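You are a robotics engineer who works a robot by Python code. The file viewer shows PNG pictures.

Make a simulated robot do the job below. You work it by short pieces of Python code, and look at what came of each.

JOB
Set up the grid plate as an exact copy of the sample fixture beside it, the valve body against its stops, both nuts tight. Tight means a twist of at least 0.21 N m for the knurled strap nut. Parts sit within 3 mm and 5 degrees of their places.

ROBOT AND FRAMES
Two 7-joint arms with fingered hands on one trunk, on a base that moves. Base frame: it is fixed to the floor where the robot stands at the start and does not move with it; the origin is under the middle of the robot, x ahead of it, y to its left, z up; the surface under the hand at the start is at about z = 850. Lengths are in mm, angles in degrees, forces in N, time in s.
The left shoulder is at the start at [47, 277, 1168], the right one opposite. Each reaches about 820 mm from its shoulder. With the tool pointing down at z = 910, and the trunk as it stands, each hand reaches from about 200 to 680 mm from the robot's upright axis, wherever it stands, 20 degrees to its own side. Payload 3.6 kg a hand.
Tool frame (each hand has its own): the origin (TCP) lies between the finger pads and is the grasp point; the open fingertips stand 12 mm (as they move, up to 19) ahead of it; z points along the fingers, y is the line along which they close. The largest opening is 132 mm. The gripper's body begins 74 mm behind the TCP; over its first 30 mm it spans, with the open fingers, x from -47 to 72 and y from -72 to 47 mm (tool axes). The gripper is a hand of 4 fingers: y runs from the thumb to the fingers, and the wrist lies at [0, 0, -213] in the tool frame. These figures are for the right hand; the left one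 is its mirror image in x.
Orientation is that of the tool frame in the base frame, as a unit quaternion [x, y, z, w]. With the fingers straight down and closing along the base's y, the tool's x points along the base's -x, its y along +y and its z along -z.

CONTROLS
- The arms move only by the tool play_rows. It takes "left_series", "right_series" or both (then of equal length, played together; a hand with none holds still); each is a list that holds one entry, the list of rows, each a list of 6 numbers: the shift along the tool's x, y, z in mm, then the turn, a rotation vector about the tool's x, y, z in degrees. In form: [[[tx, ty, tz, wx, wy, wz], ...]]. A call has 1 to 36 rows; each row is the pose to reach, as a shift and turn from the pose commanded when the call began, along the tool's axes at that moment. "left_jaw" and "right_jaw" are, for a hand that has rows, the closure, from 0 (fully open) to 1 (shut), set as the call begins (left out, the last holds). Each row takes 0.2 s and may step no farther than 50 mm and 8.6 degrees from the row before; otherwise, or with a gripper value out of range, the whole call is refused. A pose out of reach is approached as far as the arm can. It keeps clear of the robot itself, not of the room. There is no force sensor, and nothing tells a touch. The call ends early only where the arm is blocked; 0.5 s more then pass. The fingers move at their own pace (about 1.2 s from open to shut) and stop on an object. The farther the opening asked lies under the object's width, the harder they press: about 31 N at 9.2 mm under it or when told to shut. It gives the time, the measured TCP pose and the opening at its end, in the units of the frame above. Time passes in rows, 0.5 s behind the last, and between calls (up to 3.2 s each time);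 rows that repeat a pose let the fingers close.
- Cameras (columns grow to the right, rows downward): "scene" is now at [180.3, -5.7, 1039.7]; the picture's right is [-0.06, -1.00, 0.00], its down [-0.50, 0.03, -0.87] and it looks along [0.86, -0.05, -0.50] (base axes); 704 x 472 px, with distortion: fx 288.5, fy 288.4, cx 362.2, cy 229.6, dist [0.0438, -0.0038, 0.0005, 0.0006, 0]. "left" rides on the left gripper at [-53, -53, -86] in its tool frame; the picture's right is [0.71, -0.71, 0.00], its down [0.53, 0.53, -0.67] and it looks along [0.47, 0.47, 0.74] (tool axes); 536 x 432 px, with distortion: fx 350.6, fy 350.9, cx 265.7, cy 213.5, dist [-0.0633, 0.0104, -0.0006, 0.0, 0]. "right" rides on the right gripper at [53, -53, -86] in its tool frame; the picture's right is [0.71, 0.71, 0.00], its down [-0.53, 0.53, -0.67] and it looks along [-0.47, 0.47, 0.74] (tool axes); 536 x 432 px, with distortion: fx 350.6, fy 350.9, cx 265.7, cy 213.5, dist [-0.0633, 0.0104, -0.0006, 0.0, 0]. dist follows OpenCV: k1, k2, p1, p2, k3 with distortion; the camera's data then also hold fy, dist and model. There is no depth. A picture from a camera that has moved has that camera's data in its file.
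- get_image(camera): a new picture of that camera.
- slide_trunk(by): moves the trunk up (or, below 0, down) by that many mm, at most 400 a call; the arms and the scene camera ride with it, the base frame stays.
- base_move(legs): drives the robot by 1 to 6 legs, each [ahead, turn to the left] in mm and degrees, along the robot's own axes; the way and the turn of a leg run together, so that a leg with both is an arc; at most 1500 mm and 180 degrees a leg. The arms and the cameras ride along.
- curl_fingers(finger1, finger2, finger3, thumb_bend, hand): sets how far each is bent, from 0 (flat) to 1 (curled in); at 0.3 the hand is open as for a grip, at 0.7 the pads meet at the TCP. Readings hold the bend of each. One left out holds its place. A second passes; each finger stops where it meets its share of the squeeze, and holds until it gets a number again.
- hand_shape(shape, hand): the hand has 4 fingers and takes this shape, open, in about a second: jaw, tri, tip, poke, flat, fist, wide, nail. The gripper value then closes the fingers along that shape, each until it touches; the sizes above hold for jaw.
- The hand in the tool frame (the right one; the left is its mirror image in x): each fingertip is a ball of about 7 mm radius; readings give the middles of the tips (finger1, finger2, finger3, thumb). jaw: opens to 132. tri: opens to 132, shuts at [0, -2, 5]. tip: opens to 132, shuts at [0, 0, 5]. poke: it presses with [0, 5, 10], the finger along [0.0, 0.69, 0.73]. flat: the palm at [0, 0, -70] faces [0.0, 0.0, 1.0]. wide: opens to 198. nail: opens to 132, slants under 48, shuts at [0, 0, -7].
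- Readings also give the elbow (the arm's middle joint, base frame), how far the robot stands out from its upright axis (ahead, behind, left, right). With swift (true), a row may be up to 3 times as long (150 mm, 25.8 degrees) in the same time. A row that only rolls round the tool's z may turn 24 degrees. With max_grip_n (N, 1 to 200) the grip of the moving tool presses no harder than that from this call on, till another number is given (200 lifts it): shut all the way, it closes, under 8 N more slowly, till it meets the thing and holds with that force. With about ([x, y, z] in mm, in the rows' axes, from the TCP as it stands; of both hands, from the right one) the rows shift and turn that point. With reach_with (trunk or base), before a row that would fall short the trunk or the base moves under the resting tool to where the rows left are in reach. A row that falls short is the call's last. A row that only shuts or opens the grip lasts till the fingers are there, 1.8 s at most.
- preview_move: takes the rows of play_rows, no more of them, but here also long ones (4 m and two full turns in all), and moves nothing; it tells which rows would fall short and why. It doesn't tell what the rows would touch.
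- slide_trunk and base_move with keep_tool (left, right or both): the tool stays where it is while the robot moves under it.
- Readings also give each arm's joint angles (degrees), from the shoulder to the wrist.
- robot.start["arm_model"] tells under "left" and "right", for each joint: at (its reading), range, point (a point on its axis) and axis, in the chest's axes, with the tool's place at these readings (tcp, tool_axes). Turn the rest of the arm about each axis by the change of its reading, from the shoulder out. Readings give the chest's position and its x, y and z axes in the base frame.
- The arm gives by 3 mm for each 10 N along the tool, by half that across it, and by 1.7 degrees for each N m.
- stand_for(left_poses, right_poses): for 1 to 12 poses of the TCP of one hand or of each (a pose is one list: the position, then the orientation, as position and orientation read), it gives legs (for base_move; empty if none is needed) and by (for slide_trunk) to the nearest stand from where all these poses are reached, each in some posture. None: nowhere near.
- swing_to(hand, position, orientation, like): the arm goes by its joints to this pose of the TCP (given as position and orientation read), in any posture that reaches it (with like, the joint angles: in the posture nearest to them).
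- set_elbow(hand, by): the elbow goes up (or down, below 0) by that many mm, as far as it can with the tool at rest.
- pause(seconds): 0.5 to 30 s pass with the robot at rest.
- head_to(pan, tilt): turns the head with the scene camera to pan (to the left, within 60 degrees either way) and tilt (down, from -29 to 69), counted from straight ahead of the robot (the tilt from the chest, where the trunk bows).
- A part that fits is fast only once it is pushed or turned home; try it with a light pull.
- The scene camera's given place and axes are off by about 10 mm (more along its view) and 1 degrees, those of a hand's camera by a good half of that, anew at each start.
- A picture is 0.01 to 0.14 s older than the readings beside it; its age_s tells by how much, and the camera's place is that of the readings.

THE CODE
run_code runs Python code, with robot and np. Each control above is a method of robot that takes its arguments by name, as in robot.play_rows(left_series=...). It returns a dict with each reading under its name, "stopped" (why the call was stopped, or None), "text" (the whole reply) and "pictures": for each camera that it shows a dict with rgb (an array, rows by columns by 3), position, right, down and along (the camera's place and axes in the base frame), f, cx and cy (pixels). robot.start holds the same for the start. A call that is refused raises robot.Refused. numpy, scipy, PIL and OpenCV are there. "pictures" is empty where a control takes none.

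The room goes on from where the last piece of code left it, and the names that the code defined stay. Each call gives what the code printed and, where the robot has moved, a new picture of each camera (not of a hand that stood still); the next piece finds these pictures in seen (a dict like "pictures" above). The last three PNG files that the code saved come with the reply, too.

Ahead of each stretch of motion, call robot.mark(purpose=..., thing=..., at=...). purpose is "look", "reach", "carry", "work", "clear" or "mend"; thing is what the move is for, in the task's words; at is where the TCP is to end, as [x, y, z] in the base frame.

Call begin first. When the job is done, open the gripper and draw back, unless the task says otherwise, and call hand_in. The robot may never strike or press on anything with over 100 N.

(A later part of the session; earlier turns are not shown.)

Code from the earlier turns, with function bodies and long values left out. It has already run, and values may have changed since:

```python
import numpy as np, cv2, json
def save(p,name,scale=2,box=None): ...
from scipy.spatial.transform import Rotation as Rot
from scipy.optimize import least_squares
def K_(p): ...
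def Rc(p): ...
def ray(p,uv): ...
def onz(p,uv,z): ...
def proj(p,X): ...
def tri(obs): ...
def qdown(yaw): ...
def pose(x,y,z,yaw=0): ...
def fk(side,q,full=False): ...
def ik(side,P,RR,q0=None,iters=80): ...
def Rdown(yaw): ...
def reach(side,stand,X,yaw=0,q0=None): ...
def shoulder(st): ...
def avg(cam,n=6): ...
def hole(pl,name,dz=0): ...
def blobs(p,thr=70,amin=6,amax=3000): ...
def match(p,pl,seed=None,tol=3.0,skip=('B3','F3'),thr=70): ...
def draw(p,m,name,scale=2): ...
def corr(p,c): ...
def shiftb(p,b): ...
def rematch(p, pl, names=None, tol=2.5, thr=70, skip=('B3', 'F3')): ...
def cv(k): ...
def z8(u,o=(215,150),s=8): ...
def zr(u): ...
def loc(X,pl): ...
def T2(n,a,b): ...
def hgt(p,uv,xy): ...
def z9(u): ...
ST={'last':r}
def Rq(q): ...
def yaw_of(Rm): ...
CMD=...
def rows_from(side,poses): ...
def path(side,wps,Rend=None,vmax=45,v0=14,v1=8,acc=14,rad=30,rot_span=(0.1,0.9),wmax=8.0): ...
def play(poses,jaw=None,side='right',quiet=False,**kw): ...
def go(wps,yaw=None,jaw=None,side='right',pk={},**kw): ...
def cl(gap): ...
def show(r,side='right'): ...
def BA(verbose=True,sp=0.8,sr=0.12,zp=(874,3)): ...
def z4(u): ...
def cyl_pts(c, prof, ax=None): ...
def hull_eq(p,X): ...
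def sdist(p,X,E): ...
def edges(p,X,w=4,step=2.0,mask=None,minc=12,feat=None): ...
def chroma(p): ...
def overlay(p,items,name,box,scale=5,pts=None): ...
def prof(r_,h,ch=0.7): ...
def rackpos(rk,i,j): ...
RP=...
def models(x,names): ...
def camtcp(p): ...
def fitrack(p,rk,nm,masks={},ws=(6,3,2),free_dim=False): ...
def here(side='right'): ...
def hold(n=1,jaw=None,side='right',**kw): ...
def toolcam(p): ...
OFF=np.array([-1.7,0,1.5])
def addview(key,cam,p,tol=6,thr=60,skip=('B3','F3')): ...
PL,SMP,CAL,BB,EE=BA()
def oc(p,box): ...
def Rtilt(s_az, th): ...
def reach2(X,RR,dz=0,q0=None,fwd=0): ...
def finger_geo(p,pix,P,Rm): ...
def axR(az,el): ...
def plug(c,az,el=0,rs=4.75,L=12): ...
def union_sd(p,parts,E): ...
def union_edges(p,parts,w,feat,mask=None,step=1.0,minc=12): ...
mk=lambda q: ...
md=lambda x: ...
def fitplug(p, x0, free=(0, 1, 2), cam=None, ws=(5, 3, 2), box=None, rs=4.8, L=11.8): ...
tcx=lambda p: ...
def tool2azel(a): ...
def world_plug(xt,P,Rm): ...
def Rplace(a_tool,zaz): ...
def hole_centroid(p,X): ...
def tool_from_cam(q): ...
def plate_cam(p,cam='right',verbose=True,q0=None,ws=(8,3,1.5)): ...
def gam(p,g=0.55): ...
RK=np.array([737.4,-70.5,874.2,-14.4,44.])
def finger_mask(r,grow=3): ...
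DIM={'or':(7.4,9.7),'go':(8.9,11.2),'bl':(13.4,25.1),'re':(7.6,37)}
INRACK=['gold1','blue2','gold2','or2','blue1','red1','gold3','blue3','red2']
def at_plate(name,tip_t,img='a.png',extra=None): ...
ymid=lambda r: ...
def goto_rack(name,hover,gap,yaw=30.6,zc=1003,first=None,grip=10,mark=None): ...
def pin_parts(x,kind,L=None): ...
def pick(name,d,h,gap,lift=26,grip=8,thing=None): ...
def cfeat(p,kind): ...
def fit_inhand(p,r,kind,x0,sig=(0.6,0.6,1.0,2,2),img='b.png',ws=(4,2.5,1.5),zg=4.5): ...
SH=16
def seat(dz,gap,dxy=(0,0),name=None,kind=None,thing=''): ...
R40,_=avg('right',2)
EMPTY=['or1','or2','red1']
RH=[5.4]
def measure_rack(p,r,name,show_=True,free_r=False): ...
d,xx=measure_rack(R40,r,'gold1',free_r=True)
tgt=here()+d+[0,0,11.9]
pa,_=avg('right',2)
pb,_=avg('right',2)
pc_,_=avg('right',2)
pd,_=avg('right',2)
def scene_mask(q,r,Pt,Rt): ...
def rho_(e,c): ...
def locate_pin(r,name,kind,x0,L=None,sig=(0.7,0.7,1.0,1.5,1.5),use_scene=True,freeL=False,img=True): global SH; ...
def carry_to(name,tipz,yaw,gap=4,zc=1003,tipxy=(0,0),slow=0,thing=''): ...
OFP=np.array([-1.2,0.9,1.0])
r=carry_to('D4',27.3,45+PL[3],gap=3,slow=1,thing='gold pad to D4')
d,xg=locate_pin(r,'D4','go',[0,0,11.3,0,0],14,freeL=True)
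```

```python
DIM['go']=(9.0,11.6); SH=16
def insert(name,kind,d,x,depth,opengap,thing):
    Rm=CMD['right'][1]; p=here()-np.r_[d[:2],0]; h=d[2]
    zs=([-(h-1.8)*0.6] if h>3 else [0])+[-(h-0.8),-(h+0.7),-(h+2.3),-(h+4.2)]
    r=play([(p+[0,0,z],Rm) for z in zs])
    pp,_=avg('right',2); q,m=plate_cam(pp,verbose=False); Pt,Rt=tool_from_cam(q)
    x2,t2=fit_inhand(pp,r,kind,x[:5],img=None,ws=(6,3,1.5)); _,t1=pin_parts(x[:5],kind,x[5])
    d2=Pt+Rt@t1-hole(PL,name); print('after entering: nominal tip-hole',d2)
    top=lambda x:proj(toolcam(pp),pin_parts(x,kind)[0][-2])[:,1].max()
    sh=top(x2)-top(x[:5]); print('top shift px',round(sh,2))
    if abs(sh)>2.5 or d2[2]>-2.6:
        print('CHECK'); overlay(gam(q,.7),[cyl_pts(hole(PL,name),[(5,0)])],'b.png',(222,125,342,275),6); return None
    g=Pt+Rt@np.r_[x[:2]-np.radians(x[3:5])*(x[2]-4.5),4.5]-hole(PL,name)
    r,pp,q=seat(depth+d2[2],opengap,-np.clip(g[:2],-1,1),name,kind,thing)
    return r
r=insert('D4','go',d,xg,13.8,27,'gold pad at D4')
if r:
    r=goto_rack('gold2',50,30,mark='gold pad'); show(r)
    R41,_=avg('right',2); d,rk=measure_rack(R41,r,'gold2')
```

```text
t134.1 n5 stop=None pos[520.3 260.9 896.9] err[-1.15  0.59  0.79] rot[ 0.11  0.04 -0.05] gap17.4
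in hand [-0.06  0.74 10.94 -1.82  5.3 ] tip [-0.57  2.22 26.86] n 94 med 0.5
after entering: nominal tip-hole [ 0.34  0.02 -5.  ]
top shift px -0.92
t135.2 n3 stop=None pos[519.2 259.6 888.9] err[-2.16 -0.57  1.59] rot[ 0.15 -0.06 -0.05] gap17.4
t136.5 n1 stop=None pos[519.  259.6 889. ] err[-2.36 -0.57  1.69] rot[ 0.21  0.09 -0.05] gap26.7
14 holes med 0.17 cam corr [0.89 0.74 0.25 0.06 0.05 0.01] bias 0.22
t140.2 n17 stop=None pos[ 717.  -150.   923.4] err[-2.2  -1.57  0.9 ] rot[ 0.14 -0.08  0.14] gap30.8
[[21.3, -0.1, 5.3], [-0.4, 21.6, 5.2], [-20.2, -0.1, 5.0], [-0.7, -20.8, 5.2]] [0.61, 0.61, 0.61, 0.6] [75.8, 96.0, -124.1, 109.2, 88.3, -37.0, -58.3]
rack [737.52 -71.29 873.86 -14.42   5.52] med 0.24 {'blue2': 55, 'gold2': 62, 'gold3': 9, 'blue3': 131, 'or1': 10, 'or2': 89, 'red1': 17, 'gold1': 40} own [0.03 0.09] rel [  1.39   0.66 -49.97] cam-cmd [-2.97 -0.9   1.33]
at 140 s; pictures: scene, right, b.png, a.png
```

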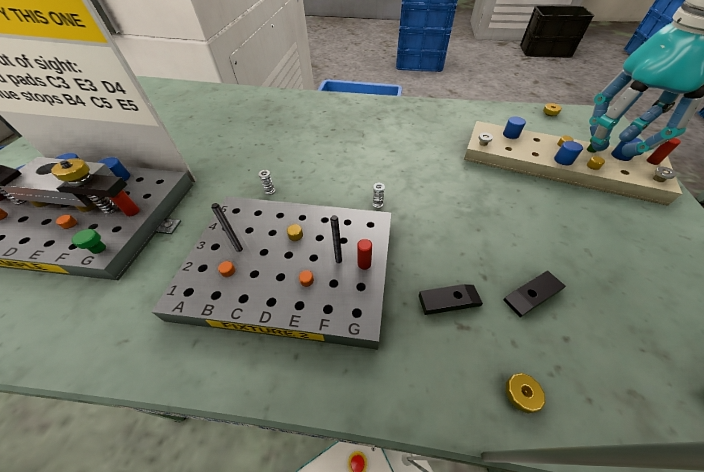

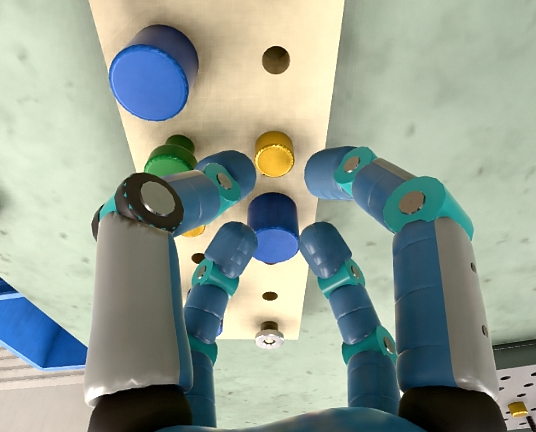

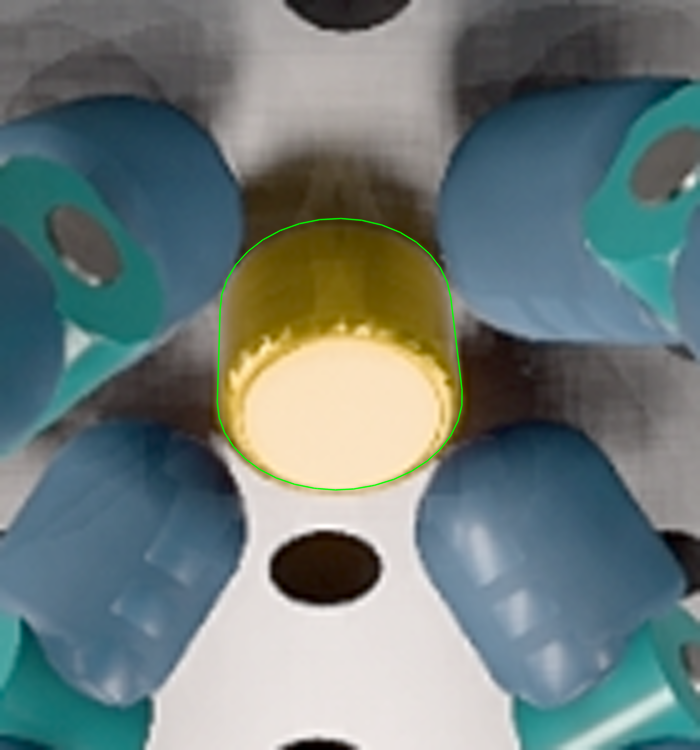

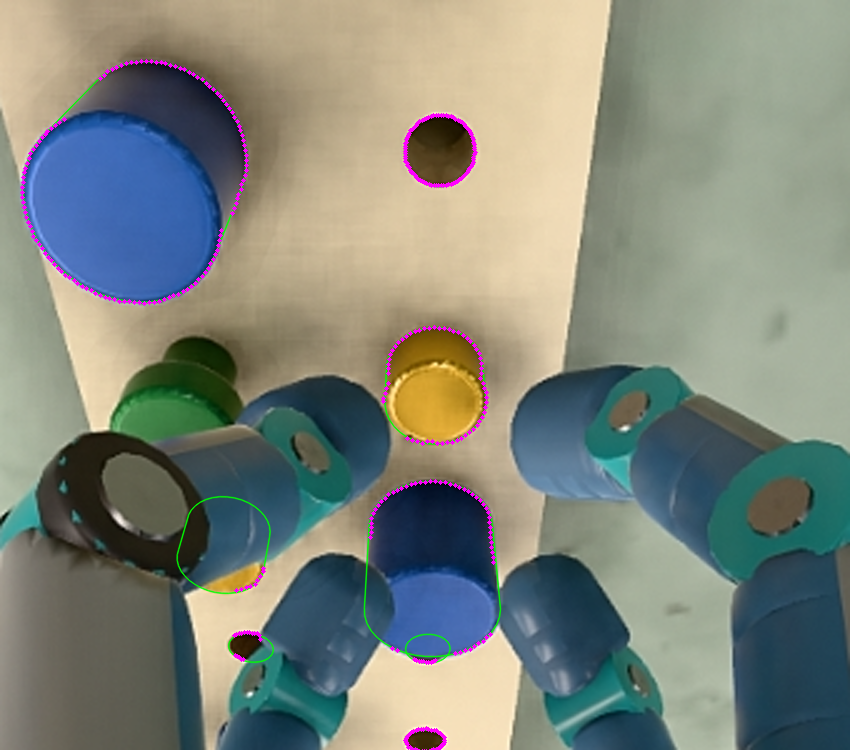

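```python
def grab(name,d,h,gap,thing,grip=8,check=None):
    tgt=here()+d+[0,0,h]
    robot.mark(purpose="reach", thing=thing, at=tgt.tolist())
    r=go([tgt+[0,0,20],tgt],pk=dict(vmax=20,v0=10,v1=3,acc=4))
    pa,_=avg('right',1); d2,_=measure_rack(pa,r,name,show_=False)
    if np.hypot(*d2[:2])>2 or (check and -d2[2]>check): print('OFF CENTRE OR HIGH'); return None
    r=hold(1,cl(gap),max_grip_n=grip); show(r)
    if name in INRACK: INRACK.remove(name)
    EMPTY.append(name); return r
r=grab('gold2',d,11.9,14.8,'gold pad',check=13.4)
if r:
    r=carry_to('C3',27.3,45+PL[3],gap=3,slow=1,thing='gold pad to C3'); show(r)
    d,xg=locate_pin(r,'C3','go',[0,0,11.3,0,0],16)
```

```text
t141.5 n4 stop=None pos[ 716.9 -148.2  886. ] err[-3.7  -0.42  1.57] rot[ 0.06 -0.22  0.  ] gap30.8
rack [737.1  -70.06 873.28 -14.28   5.52] med 0.3 {'blue2': 79, 'gold2': 70, 'gold3': 5, 'blue3': 152, 'or1': 0, 'or2': 109, 'red1': 0, 'gold1': 43} own [ 0.18 -0.  ] rel [  0.31  -0.69 -13.02] cam-cmd [-3.37  0.87  1.87]
t142.7 n1 stop=None pos[ 717.  -147.9  885.7] err[-3.6  -0.12  1.27] rot[ 0.03 -0.11  0.  ] gap16.6
[[13.3, -0.7, 4.7], [0.4, 12.4, 3.7], [-13.5, -0.2, 4.8], [0.0, -14.8, 5.2]] [0.66, 0.67, 0.67, 0.65] [70.5, 90.1, -124.2, 104.7, 86.8, -31.4, -55.6]
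t147.6 n22 stop=None pos[489.6 289.6 904.8] err[-0.55 -0.08  0.34] rot[ 0.06  0.15 -0.05] gap14.9
[[13.3, -0.7, 4.7], [-1.2, 13.0, 5.1], [-13.7, 0.9, 4.2], [-0.8, -14.1, 4.5]] [0.66, 0.66, 0.66, 0.66] [83.9, 22.4, -104.3, 93.7, 82.6, -58.3, -7.6]
12 holes med 0.08 cam corr [-0.98 -0.61  0.38  0.02  0.05  0.03] bias 0.28
22 holes med 0.07 cam corr [ 0.03  0.24 -0.6   0.01  0.03 -0.04] bias -0.03
PIN NOT SEEN
at 148 s; pictures: scene, right
```

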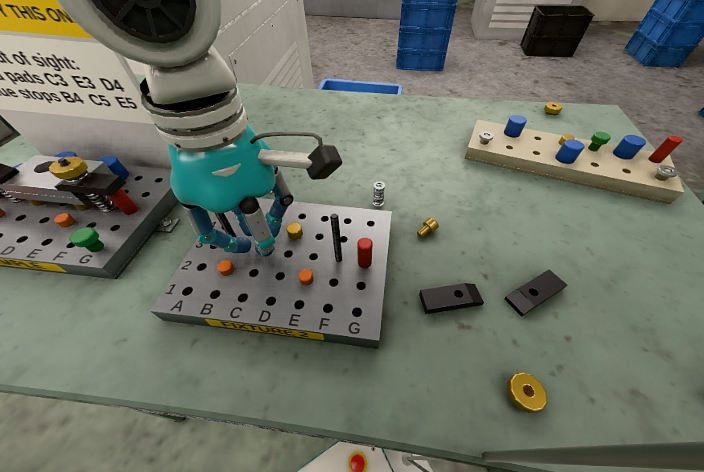

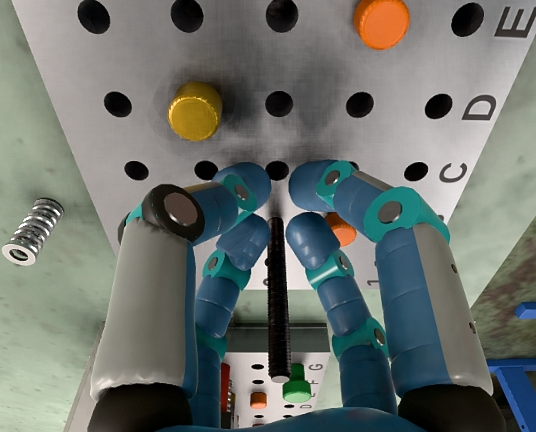

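```python
LY={'or':(7.5,5,11.8),'go':(9.0,6,16)}
def fitply(p,x0,kind='go',free=(0,1,2),ws=(5,3,2),img='a.png',sc=8):
    r_,hh,L=LY[kind]; rs=4.8
    im=p['rgb'].astype(int); fing=cv2.dilate((im[...,2]>im[...,0]+10).astype(np.uint8),np.ones((7,7) if p['f']>300 else (1,1),np.uint8))
    mk=lambda q:not fing[int(round(q[1])),int(round(q[0]))]
    x=np.array(x0,float); free=list(free)
    def md(v):
        y=x.copy(); y[free]=v; A=axR(y[3],y[4])
        return [cyl_pts(y[:3],[(r_-1,-hh),(r_,-hh+1),(r_,hh-.3),(r_-.3,hh)],A)[::2],cyl_pts(y[:3],[(rs,hh),(rs,hh-.7+L),(rs-.7,hh+L)],A)[::2]]
    for w in ws:
        E=union_edges(p,md(x[free]),w,chroma(p),mk)
        s=least_squares(lambda v:union_sd(p,md(v),E),x[free],loss='soft_l1',f_scale=.3); x[free]=s.x
    print('pin',x,'med',np.median(np.abs(s.fun)).round(2),len(E))
    uv=proj(p,x[:3]).astype(int); b=55 if p['f']>300 else 22
    if img: overlay(p,md(x[free]),img,(uv[0]-b,uv[1]-b-10,uv[0]+b,uv[1]+b-10),sc*55/b,E)
    return x
S42,_=avg('scene',4); q42,m=plate_cam(S42,'scene')
c=onz(q42,(431,224.5),860); c2=onz(q42,(420,234),858); print(c,c2)
xp=fitply(q42,np.r_[c,np.degrees(np.arctan2(*(c2-c)[[1,0]])),-5],'go',(0,1,3,4),ws=(3,2,1.5))
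q0=ST['last']['right_joint angles']
Ru=Rtilt(xp[3]+180,-46); print(reach2(xp[:3]-Ru[:,2]*4.8,Ru,q0=q0), reach2(hole(PL,'C3',15),Rtilt(25,42),q0=q0))
```

```text
22 holes med 0.07 cam corr [ 0.03  0.23 -0.6   0.01  0.03 -0.04] bias -0.03
[573.51  92.14 860.  ] [556.47 106.02 858.  ]
pin [573.64  92.94 860.   113.29 -51.22] med 0.18 59
(array([ 32.21,  72.38, -80.65, 107.19, 124.67, -16.36,   6.94]), np.float64(0.05128485180670901)) (array([  81.03,    7.  , -116.11,  101.74,   37.21,  -86.14,   55.14]), np.float64(0.02927284952136178))
at 148 s; pictures: a.png
```

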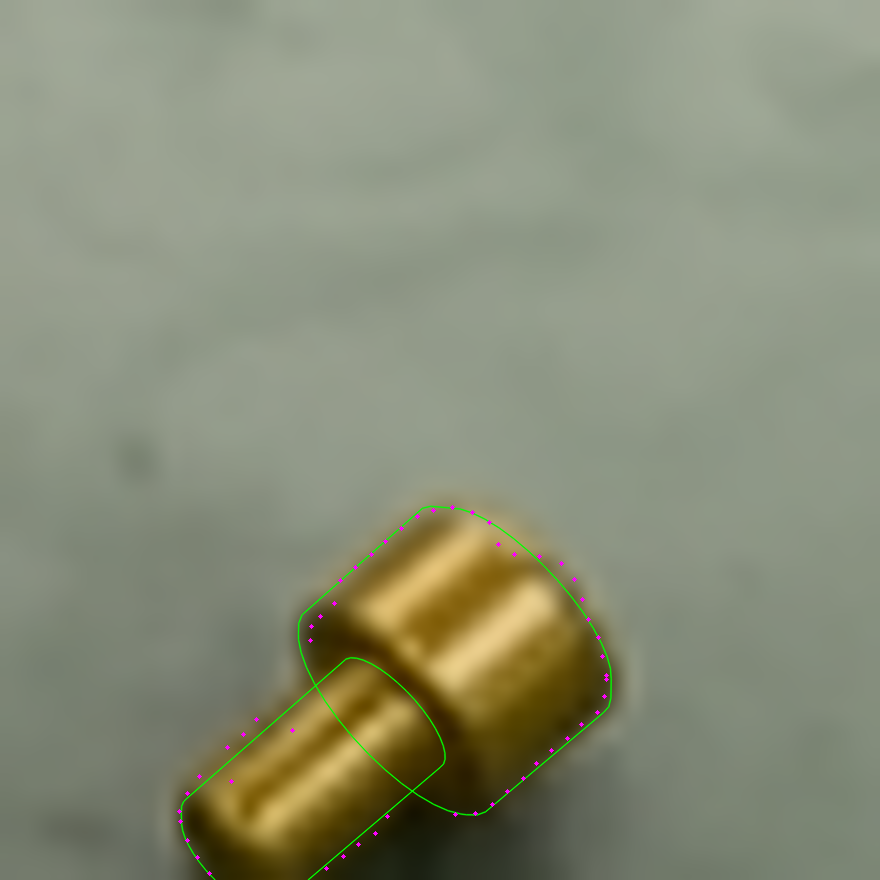

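```python
xA=fitply(q42,np.r_[c[:2],860,140,0],'go',(0,1,3),ws=(3,2,1.5),img=None)
xB=fitply(q42,np.r_[c[:2],861.2,140,-14.7],'go',(0,1,3),ws=(3,2,1.5),img='b.png',sc=6)
xp=xB
Rp=Rtilt(xp[3]+180,-44); tgt=xp[:3]+[0,0,32]-Rp[:,2]*4.8-OFF; p=here()
print(reach2(tgt,Rp,q0=q0),np.degrees(Rot.from_matrix(CMD['right'][1].T@Rp).as_rotvec()))
ps=path('right',[p+[0,0,105],[tgt[0]+5,tgt[1]-5,1000],tgt],Rp,rad=40,rot_span=(.25,.85),v1=6,acc=10,vmax=40)
pv=robot.preview_move(right_series=[rows_from('right',ps+[(tgt-[0,0,32],Rp)])]); print(len(ps),pv['text'])
robot.mark(purpose="mend", thing="dropped gold pad", at=tgt.tolist())
if 'every row' in pv['text']:
    n0=5; r=play(ps[:n0]); r=play(ps[n0:],cl(36),max_grip_n=10); show(r)
    r=robot.curl_fingers(finger3=1.0,hand='right')
    r=robot.curl_fingers(finger1=0.9,hand='right'); show(r); ST['last']=r
    R43,_=avg('right',3); cR43=corr(R43,CAL['right'])
    xp2=fitply(cR43,xp,'go',(0,1,3,4),ws=(7,5,3,2)); Pc,Rt=camtcp(R43); print(Pc-here())
```

```text
pin [572.6   93.7  860.   142.22   0.  ] med 0.22 56
pin [572.67  93.09 861.2  136.45 -14.7 ] med 0.24 59
(array([ 46.47,  71.63, -87.24, 102.48, 130.77, -36.81,  -7.14]), np.float64(0.0010911864362455714)) [-34.17  34.54  84.58]
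19 every row is in reach
right fingertips at the last pose, as now bent (base frame): [[565.0, 100.0, 870.0], [582.0, 104.0, 860.0], [579.0, 86.0, 851.0], [563.0, 83.0, 860.0]]
t149.0 n5 stop=None pos[ 505.9  251.2 1007.7] err[-1.46 -0.18  0.02] rot[-0.07 -0.11 -0.04] gap14.9
t152.2 n14 stop=None pos[574.1  92.5 896.4] err[-2.69  1.7   1.25] rot[-0.07 -0.07 -0.12] gap35.8
[[24.9, -0.3, 5.5], [0.3, 25.5, 5.2], [-25.0, -0.7, 5.0], [0.1, -25.4, 5.7]] [0.59, 0.59, 0.59, 0.59] [50.7, 71.7, -93.2, 103.3, 134.7, -34.1, -9.7]
[[5.3, 0.4, -1.7], [0.3, 25.5, 5.2], [11.1, -0.3, -18.0], [0.3, -23.6, 4.8]] [0.73, 0.59, 0.87, 0.59] [50.8, 71.7, -93.2, 103.4, 134.6, -34.1, -9.5]
pin [571.62  91.02 861.2  131.76 -19.21] med 0.36 106
[-2.15  2.22  0.98]
at 155 s; pictures: scene, right, b.png, a.png
```

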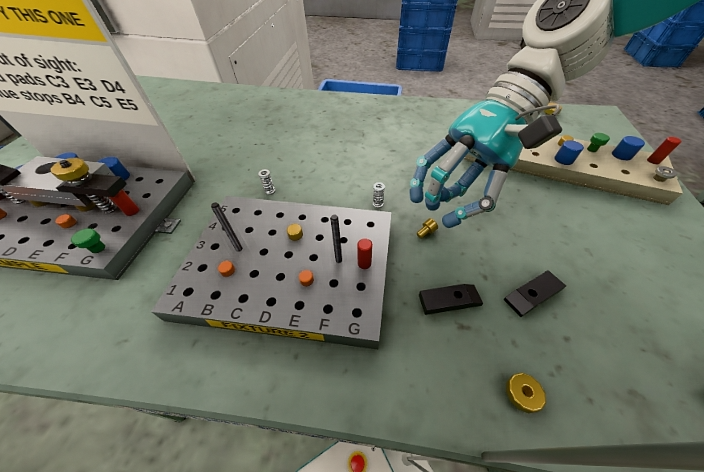

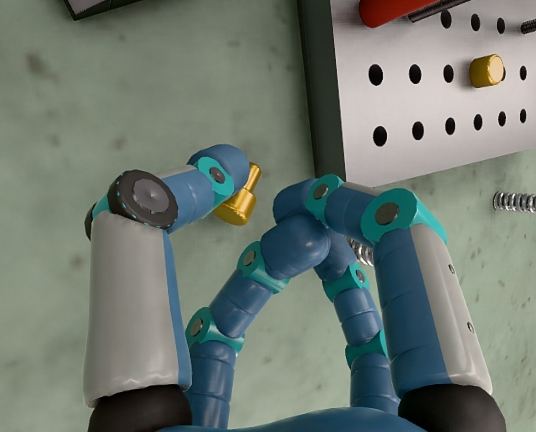

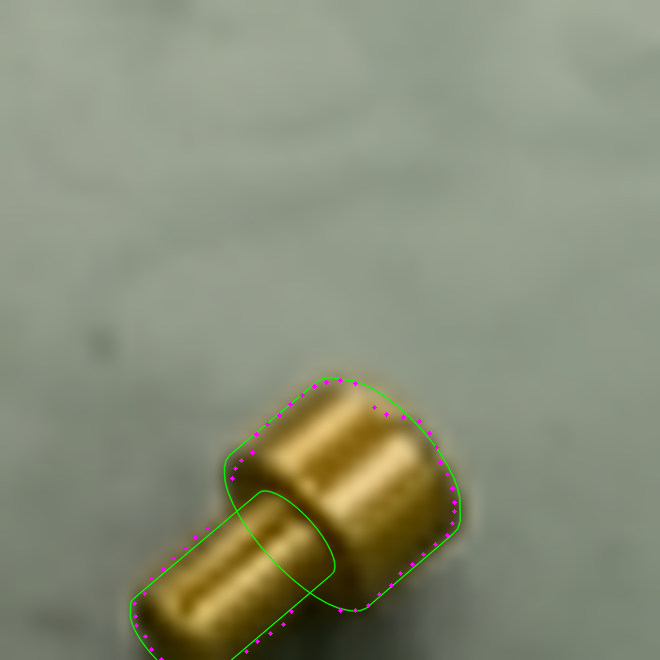

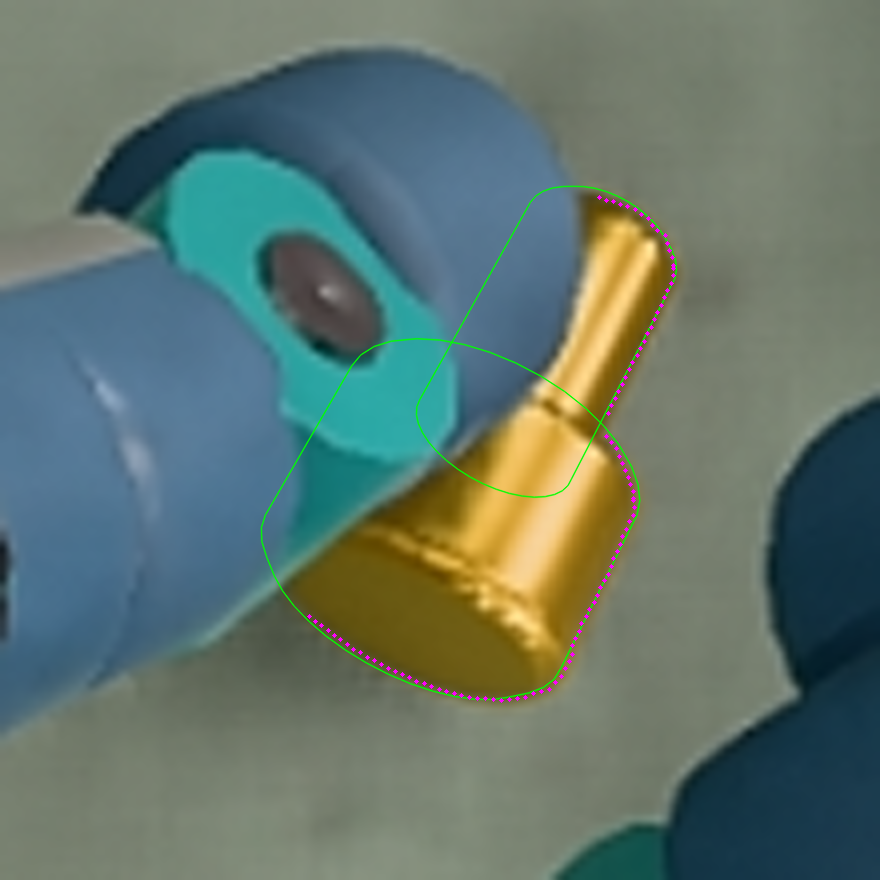

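```python
LY['go']=(8.9,5.6,16)
q43,m=plate_cam(R43); Pt,Rt=tool_from_cam(q43); print(Pt-here())
xp2=fitply(q43,np.r_[xp2[:2],861,xp2[3],-14.7],'go',(0,1,3),ws=(4,3,2),img=None)
Rp=Rtilt(xp2[3]+180,-44); tgt=xp2[:3]+[0,0,0.3]-Rp[:,2]*4.8-(Pt-here())
r=play(path('right',[tgt+[0,0,14],tgt],Rp,rot_span=(0,.5),vmax=8,v0=6,v1=2,acc=2),max_grip_n=8); show(r)
R44,_=avg('right',3); q44,m=plate_cam(R44); Pt,Rt=tool_from_cam(q44)
x4=fitply(q44,xp2,'go',(0,1,3)); print(x4[:3]-(Pt+Rt[:,2]*4.8),Pt-here(),(x4[:3]-Pt)@Rt)
```

```text
13 holes med 0.06 cam corr [ 1.73  0.82 -0.92  0.16 -0.13 -0.02] bias 0.03
[-1.72  2.96  2.53]
pin [572.98  92.33 861.   135.15 -14.7 ] med 0.13 103
t156.4 n6 stop=None pos[574.3  87.3 863.8] err[-2.76  0.28  1.58] rot[-0.05  0.27 -0.11] gap15.5
[[-5.7, 0.3, -12.4], [0.3, 25.5, 5.2], [17.5, -0.5, -36.2], [0.3, -23.6, 4.8]] [0.82, 0.59, 0.98, 0.59] [46.1, 68.4, -91.6, 98.5, 135.2, -33.3, -12.9]
6 holes med 0.08 cam corr [ 2.45  1.11  0.45  0.19 -0.07  0.01] bias 0.09
pin [571.79  91.51 861.   133.6  -14.7 ] med 0.16 132
[-0.62 -0.35 -0.05] [-2.27  2.51  2.28] [ 0.1  -0.69  4.97]
at 156 s; pictures: scene, right, a.png
```

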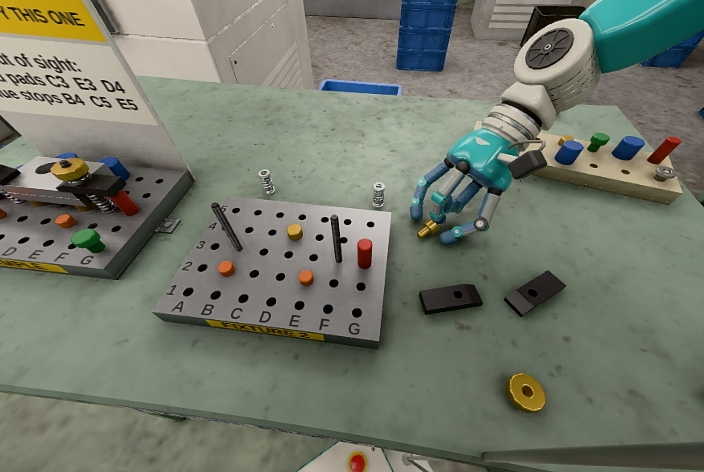

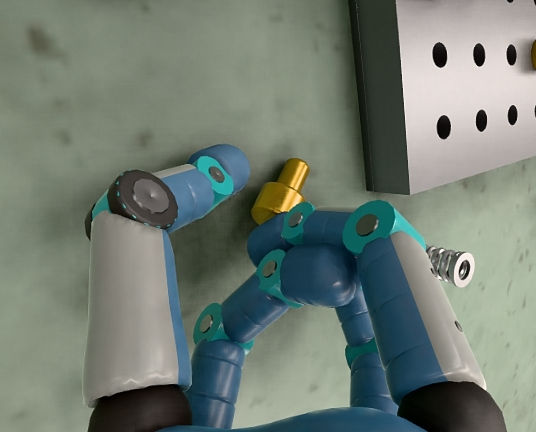

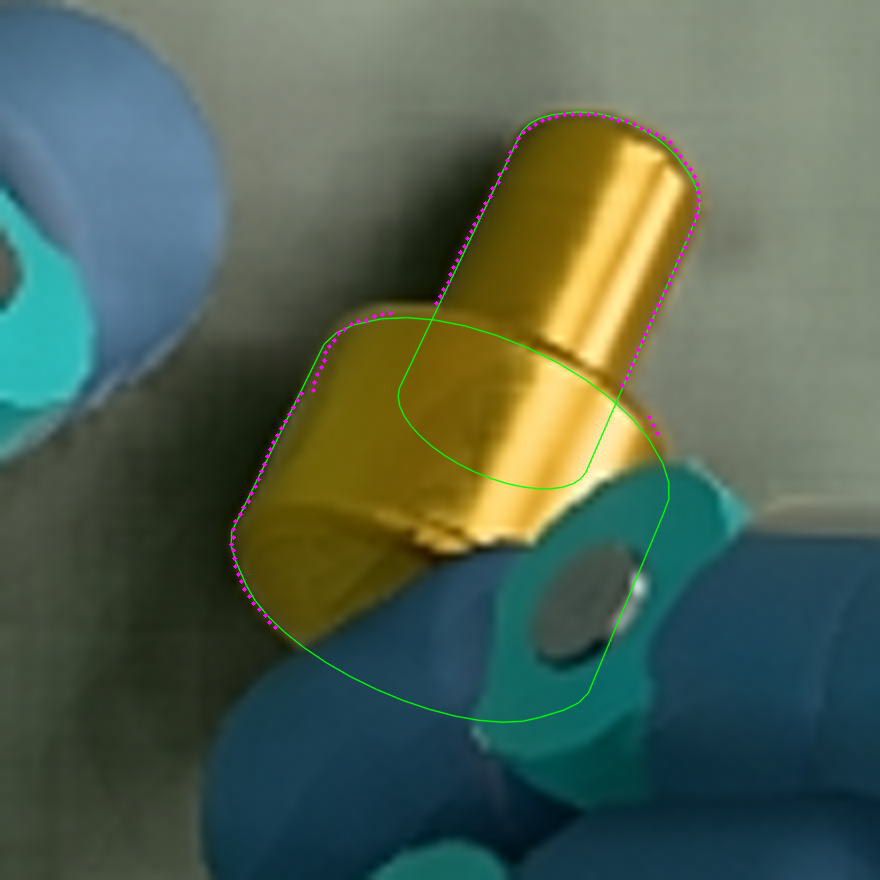

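```python
r=robot.curl_fingers(finger2=0.657,thumb_bend=0.657,hand='right'); show(r)
R45,_=avg('right',2); x0=np.r_[(x4[:3]-Pt)@Rt,tool2azel(axR(x4[3],x4[4])[:,2]@Rt)]; print(x0)
xa=fitply(toolcam(R45),np.r_[x0[0],ymid(r),x0[2:]],'go',(0,2,3,4),img=None)
r=go([here()+[0,0,20]],pk=dict(vmax=8,v0=1,v1=6,acc=1.5)); show(r)
R46,_=avg('right',3); xb=fitply(toolcam(R46),np.r_[xa[0],ymid(r),xa[2:]],'go',(0,2,3,4)); xb2=fitply(toolcam(R46),xb,'go',(0,1,2,3,4),img=None)
S46,_=avg('scene',3); save(S46,'b.png',14,(400,190,470,250))
```

```text
[[-10.3, 0.0, -17.2], [0.1, 16.4, 5.2], [17.5, 0.6, -39.0], [0.5, -14.3, 4.9]] [0.86, 0.64, 1.0, 0.66] [46.1, 68.5, -91.6, 98.5, 135.2, -33.3, -12.9]
[ 0.1  -0.69  4.97  3.15 58.69]
pin [-2.7   1.05  4.5   2.12 47.28] med 0.2 115
t159.2 n5 stop=None pos[572.4  87.8 884.3] err[-4.66  0.78  2.08] rot[-0.03  0.21  0.03] gap9.5
[[-10.3, 0.0, -17.2], [0.5, 14.2, 5.5], [16.8, 0.0, -39.7], [1.0, -12.3, 1.2]] [0.86, 0.66, 1.0, 0.66] [47.9, 71.0, -91.8, 102.1, 134.3, -33.3, -10.2]
pin [ -2.1    0.95  -3.6  -14.73  55.95] med 0.28 22
pin [ 35.63 -32.73 -59.98 -50.15  54.6 ] med 0.22 100
at 159 s; pictures: scene, right, a.png, b.png
```

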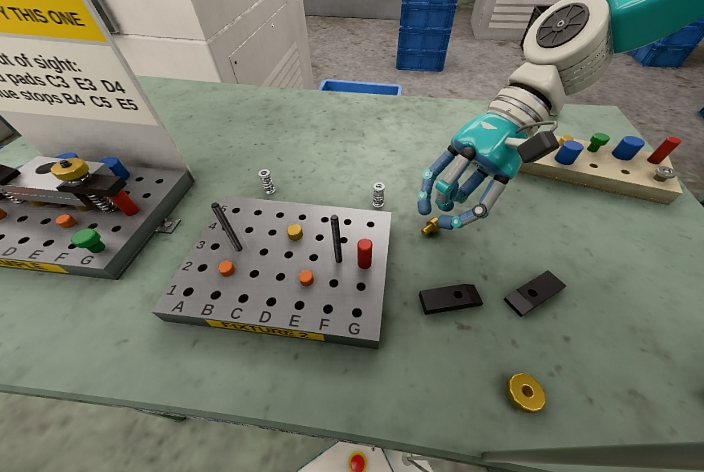

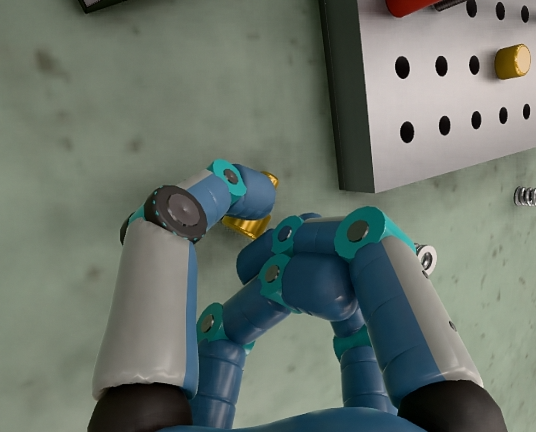

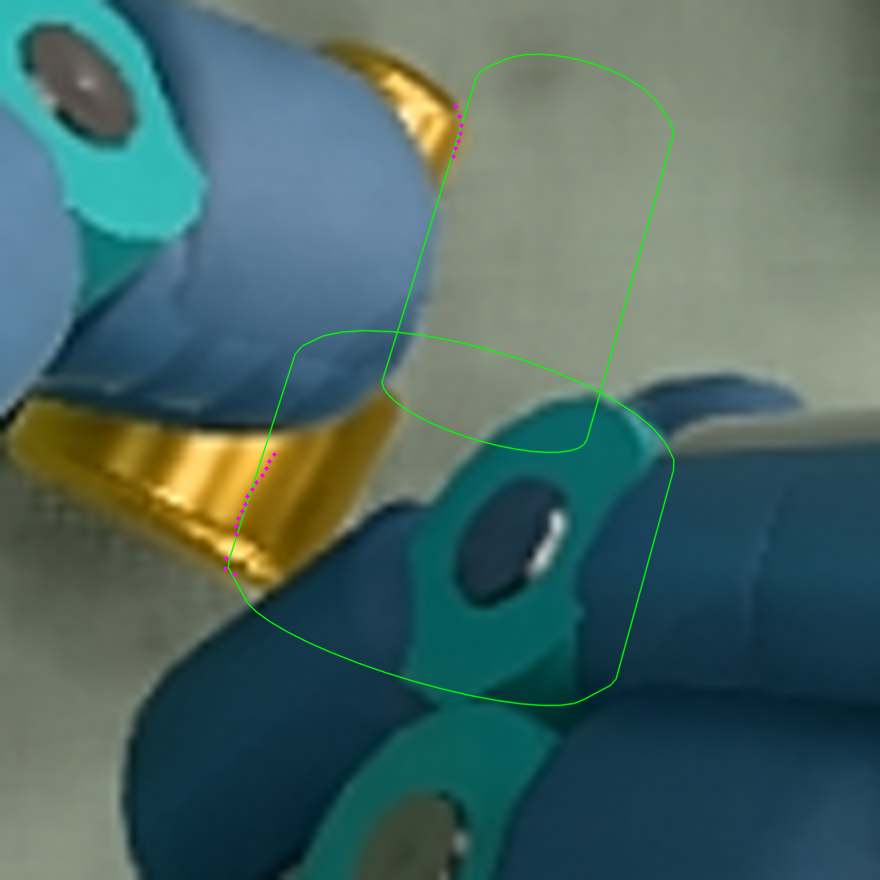

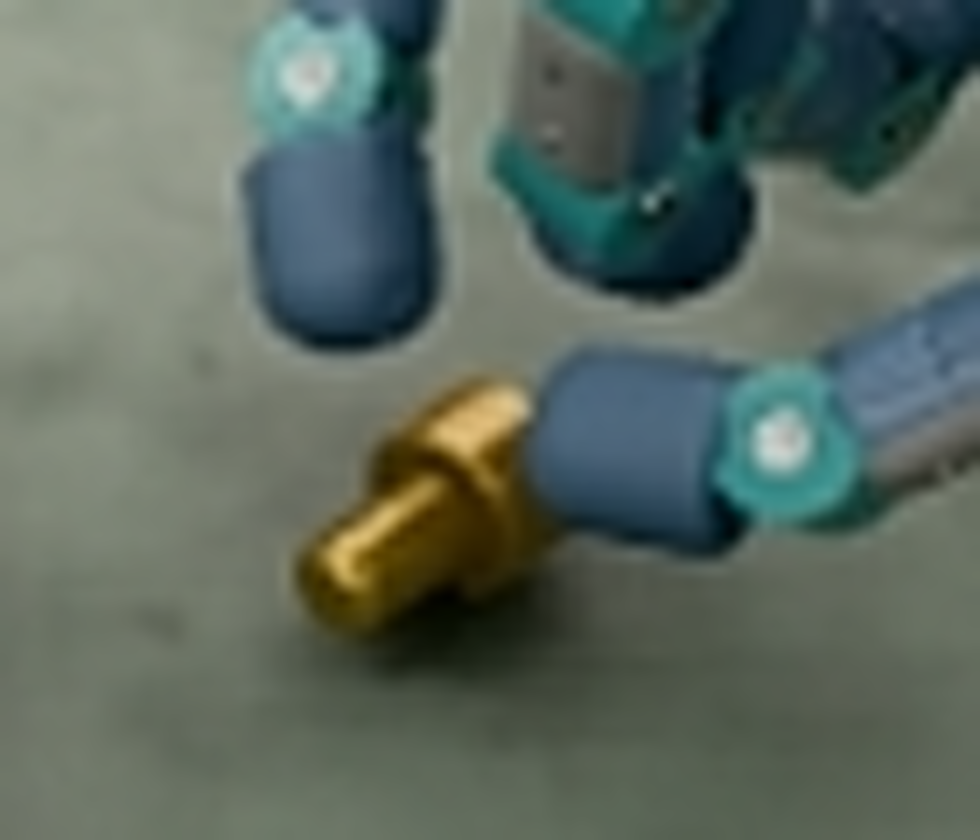

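```python
r=robot.curl_fingers(finger2=0.59,thumb_bend=0.585,hand='right'); show(r)
R47,_=avg('right',3); q47,m=plate_cam(R47); Pt,Rt=tool_from_cam(q47); print(Pt-here())
S47,_=avg('scene',3); qs,m=plate_cam(S47,'scene')
xs=fitply(qs,[572,91,859.9,140,0],'go',(0,1,3),ws=(3,2,1.5),img='b.png',sc=6)
xp2=fitply(q47,xs,'go',(0,1,3),ws=(6,4,3,2))
```

```text
[[-10.3, 0.0, -17.2], [-0.2, 23.2, 4.7], [16.8, 0.0, -39.7], [0.4, -25.0, 3.4]] [0.86, 0.6, 1.0, 0.58] [47.9, 71.0, -91.8, 102.0, 134.3, -33.4, -10.3]
11 holes med 0.07 cam corr [ 2.14  2.11  1.32  0.17 -0.12 -0.04] bias 0.04
[-2.72  1.98  1.86]
28 holes med 0.07 cam corr [ 0.22  0.43 -0.5   0.03  0.   -0.03] bias -0.05
pin [576.94  87.89 859.9  139.78   0.  ] med 0.2 55
pin [576.76  87.34 859.9  139.06   0.  ] med 0.35 168
at 160 s; pictures: scene, right, b.png, a.png
```

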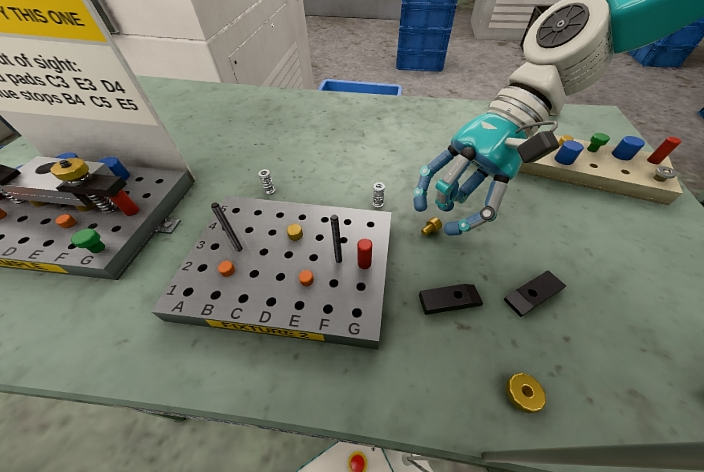

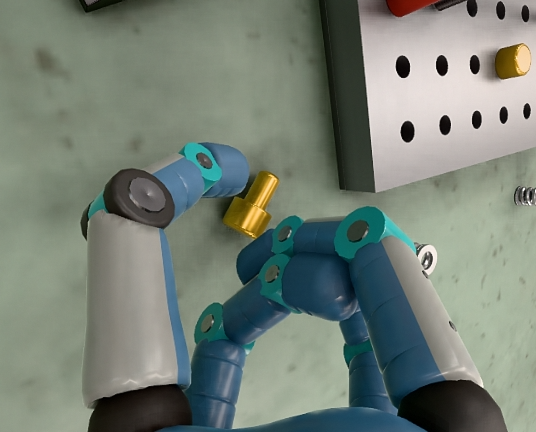

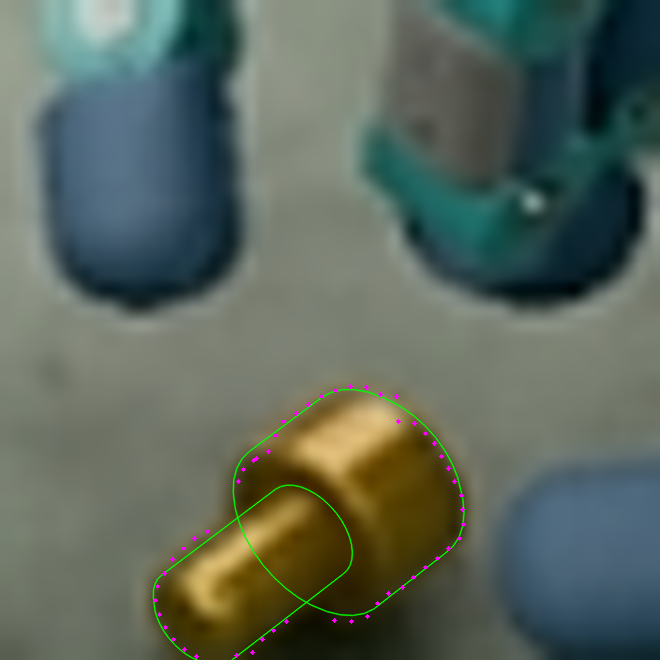

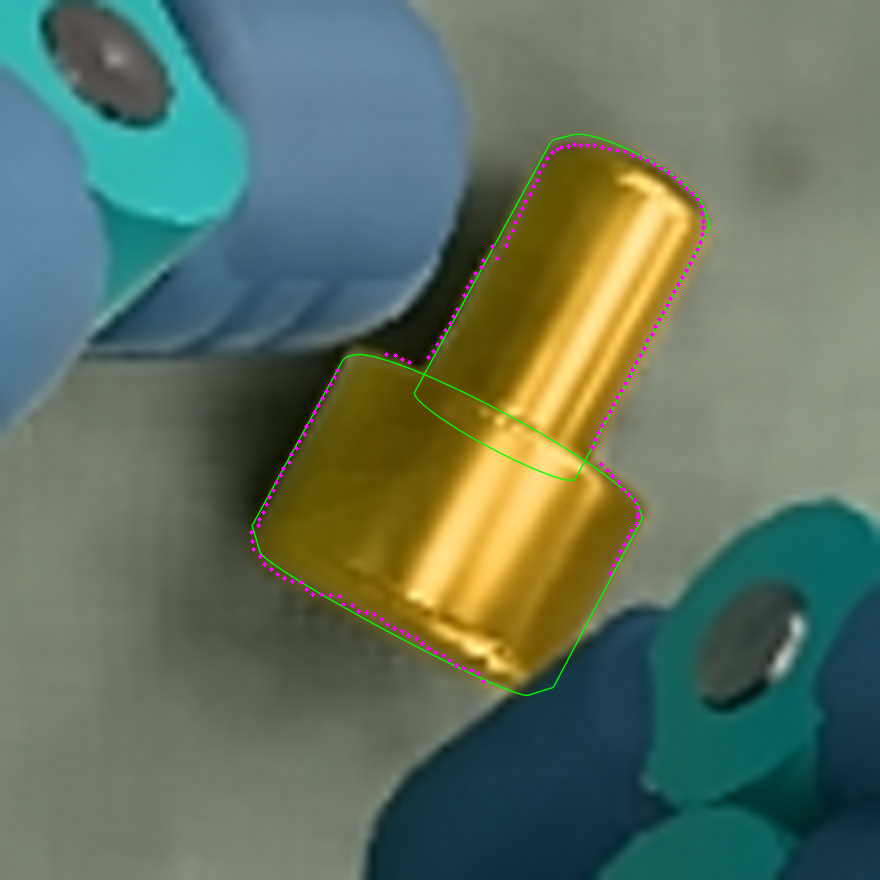

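```python
LY['go']=(8.9,5.5,15.7)
xp2=fitply(q47,xp2,'go',(0,1,3),ws=(3,2),img=None)
r=robot.curl_fingers(finger2=0.615,thumb_bend=0.61,hand='right'); show(r)
Fp=Rot.from_euler('x',4,degrees=True).as_matrix(); cpin=np.array([0.3,0.2,4.2])
Rp=Rtilt(xp2[3]+180,-46)@Fp.T; tgt=xp2[:3]+[0,0,0.2]-Rp@cpin-(Pt-here())
r=play(path('right',[tgt+[0,0,14],tgt],Rp,rot_span=(0,.5),vmax=7,v0=5,v1=2,acc=2),max_grip_n=8); show(r)
R48,_=avg('right',3); q48,m=plate_cam(R48); Pt,Rt=tool_from_cam(q48)
x4=fitply(q48,xp2,'go',(0,1,3)); print(x4[:3]-(Pt+Rt@cpin),Pt-here(),(x4[:3]-Pt)@Rt)
```

```text
pin [576.64  87.38 859.9  138.77   0.  ] med 0.34 166
[[-10.3, 0.0, -17.2], [0.6, 21.7, 5.0], [16.8, 0.0, -39.7], [0.2, -21.7, 4.7]] [0.86, 0.61, 1.0, 0.61] [47.9, 71.0, -91.8, 102.0, 134.3, -33.4, -10.3]
t162.8 n5 stop=None pos[578.1  83.2 863.9] err[-3.36  0.28  2.98] rot[-0.17  0.18 -0.06] gap17.6
[[-10.3, 0.0, -17.2], [0.6, 21.7, 5.0], [16.8, 0.0, -39.7], [0.6, -21.1, 4.9]] [0.86, 0.61, 1.0, 0.61] [41.6, 69.0, -87.0, 97.0, 137.4, -34.8, -19.3]
7 holes med 0.06 cam corr [ 1.72  0.94  0.76  0.19 -0.1   0.02] bias 0.04
pin [576.75  87.04 859.9  138.47   0.  ] med 0.22 171
[-0.45 -0.36 -0.65] [-2.16  2.    2.32] [-0.11 -0.39  4.69]
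at 163 s; pictures: scene, right, a.png
```

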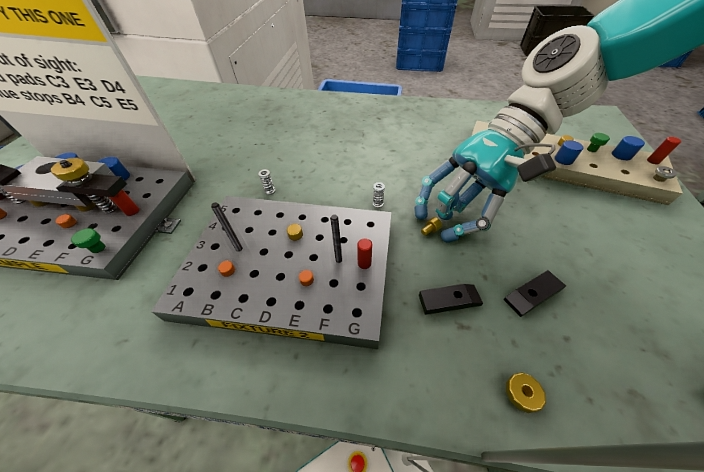

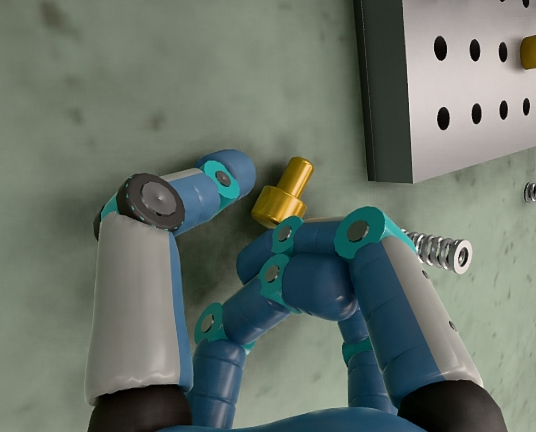

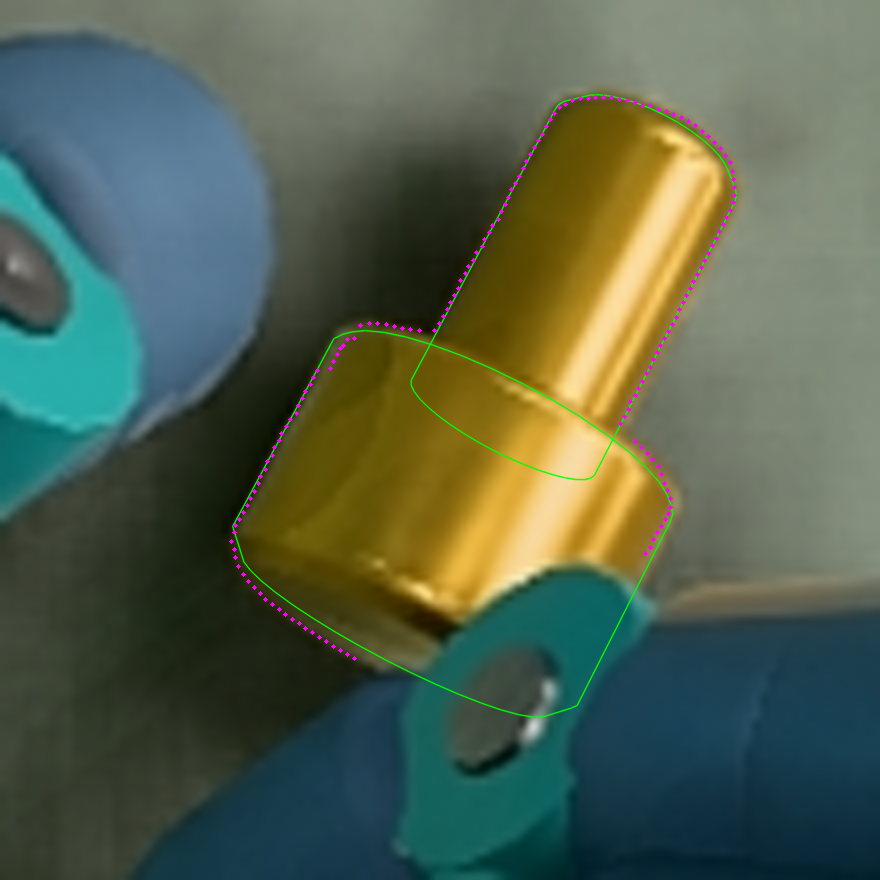

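```python
LY['go']=(8.9,5.9,15.6)
r=robot.curl_fingers(finger2=0.654,thumb_bend=0.654,hand='right'); show(r)
x0=np.r_[(x4[:3]-Pt)@Rt,tool2azel(axR(x4[3],x4[4])[:,2]@Rt)]; print(x0)
R49,_=avg('right',2); xa=fitply(toolcam(R49),np.r_[x0[0],ymid(r),x0[2:]],'go',(0,2,3,4),img='b.png',sc=6)
r=robot.pause(seconds=0.8); show(r)
R50,_=avg('right',2); xa=fitply(toolcam(R50),np.r_[xa[0],ymid(r),xa[2:]],'go',(0,2,3,4),sc=6)
```

```text
[[-10.3, 0.0, -17.2], [0.1, 14.8, 6.2], [16.8, 0.0, -39.7], [0.8, -15.1, 3.7]] [0.86, 0.65, 1.0, 0.65] [41.5, 68.8, -87.0, 96.9, 137.4, -34.7, -19.3]
[-0.11 -0.39  4.69 -4.   45.89]
pin [-1.15 -0.15  4.9  -8.17 47.19] med 0.46 126
[[-10.3, 0.0, -17.2], [-0.6, 16.4, 6.0], [16.8, 0.0, -39.7], [-0.1, -14.4, 2.0]] [0.86, 0.64, 1.0, 0.66] [41.5, 68.8, -87.0, 96.9, 137.4, -34.7, -19.3]
pin [ -1.31   1.     3.1  -17.24  51.43] med 0.34 115
at 165 s; pictures: scene, right, b.png, a.png
```

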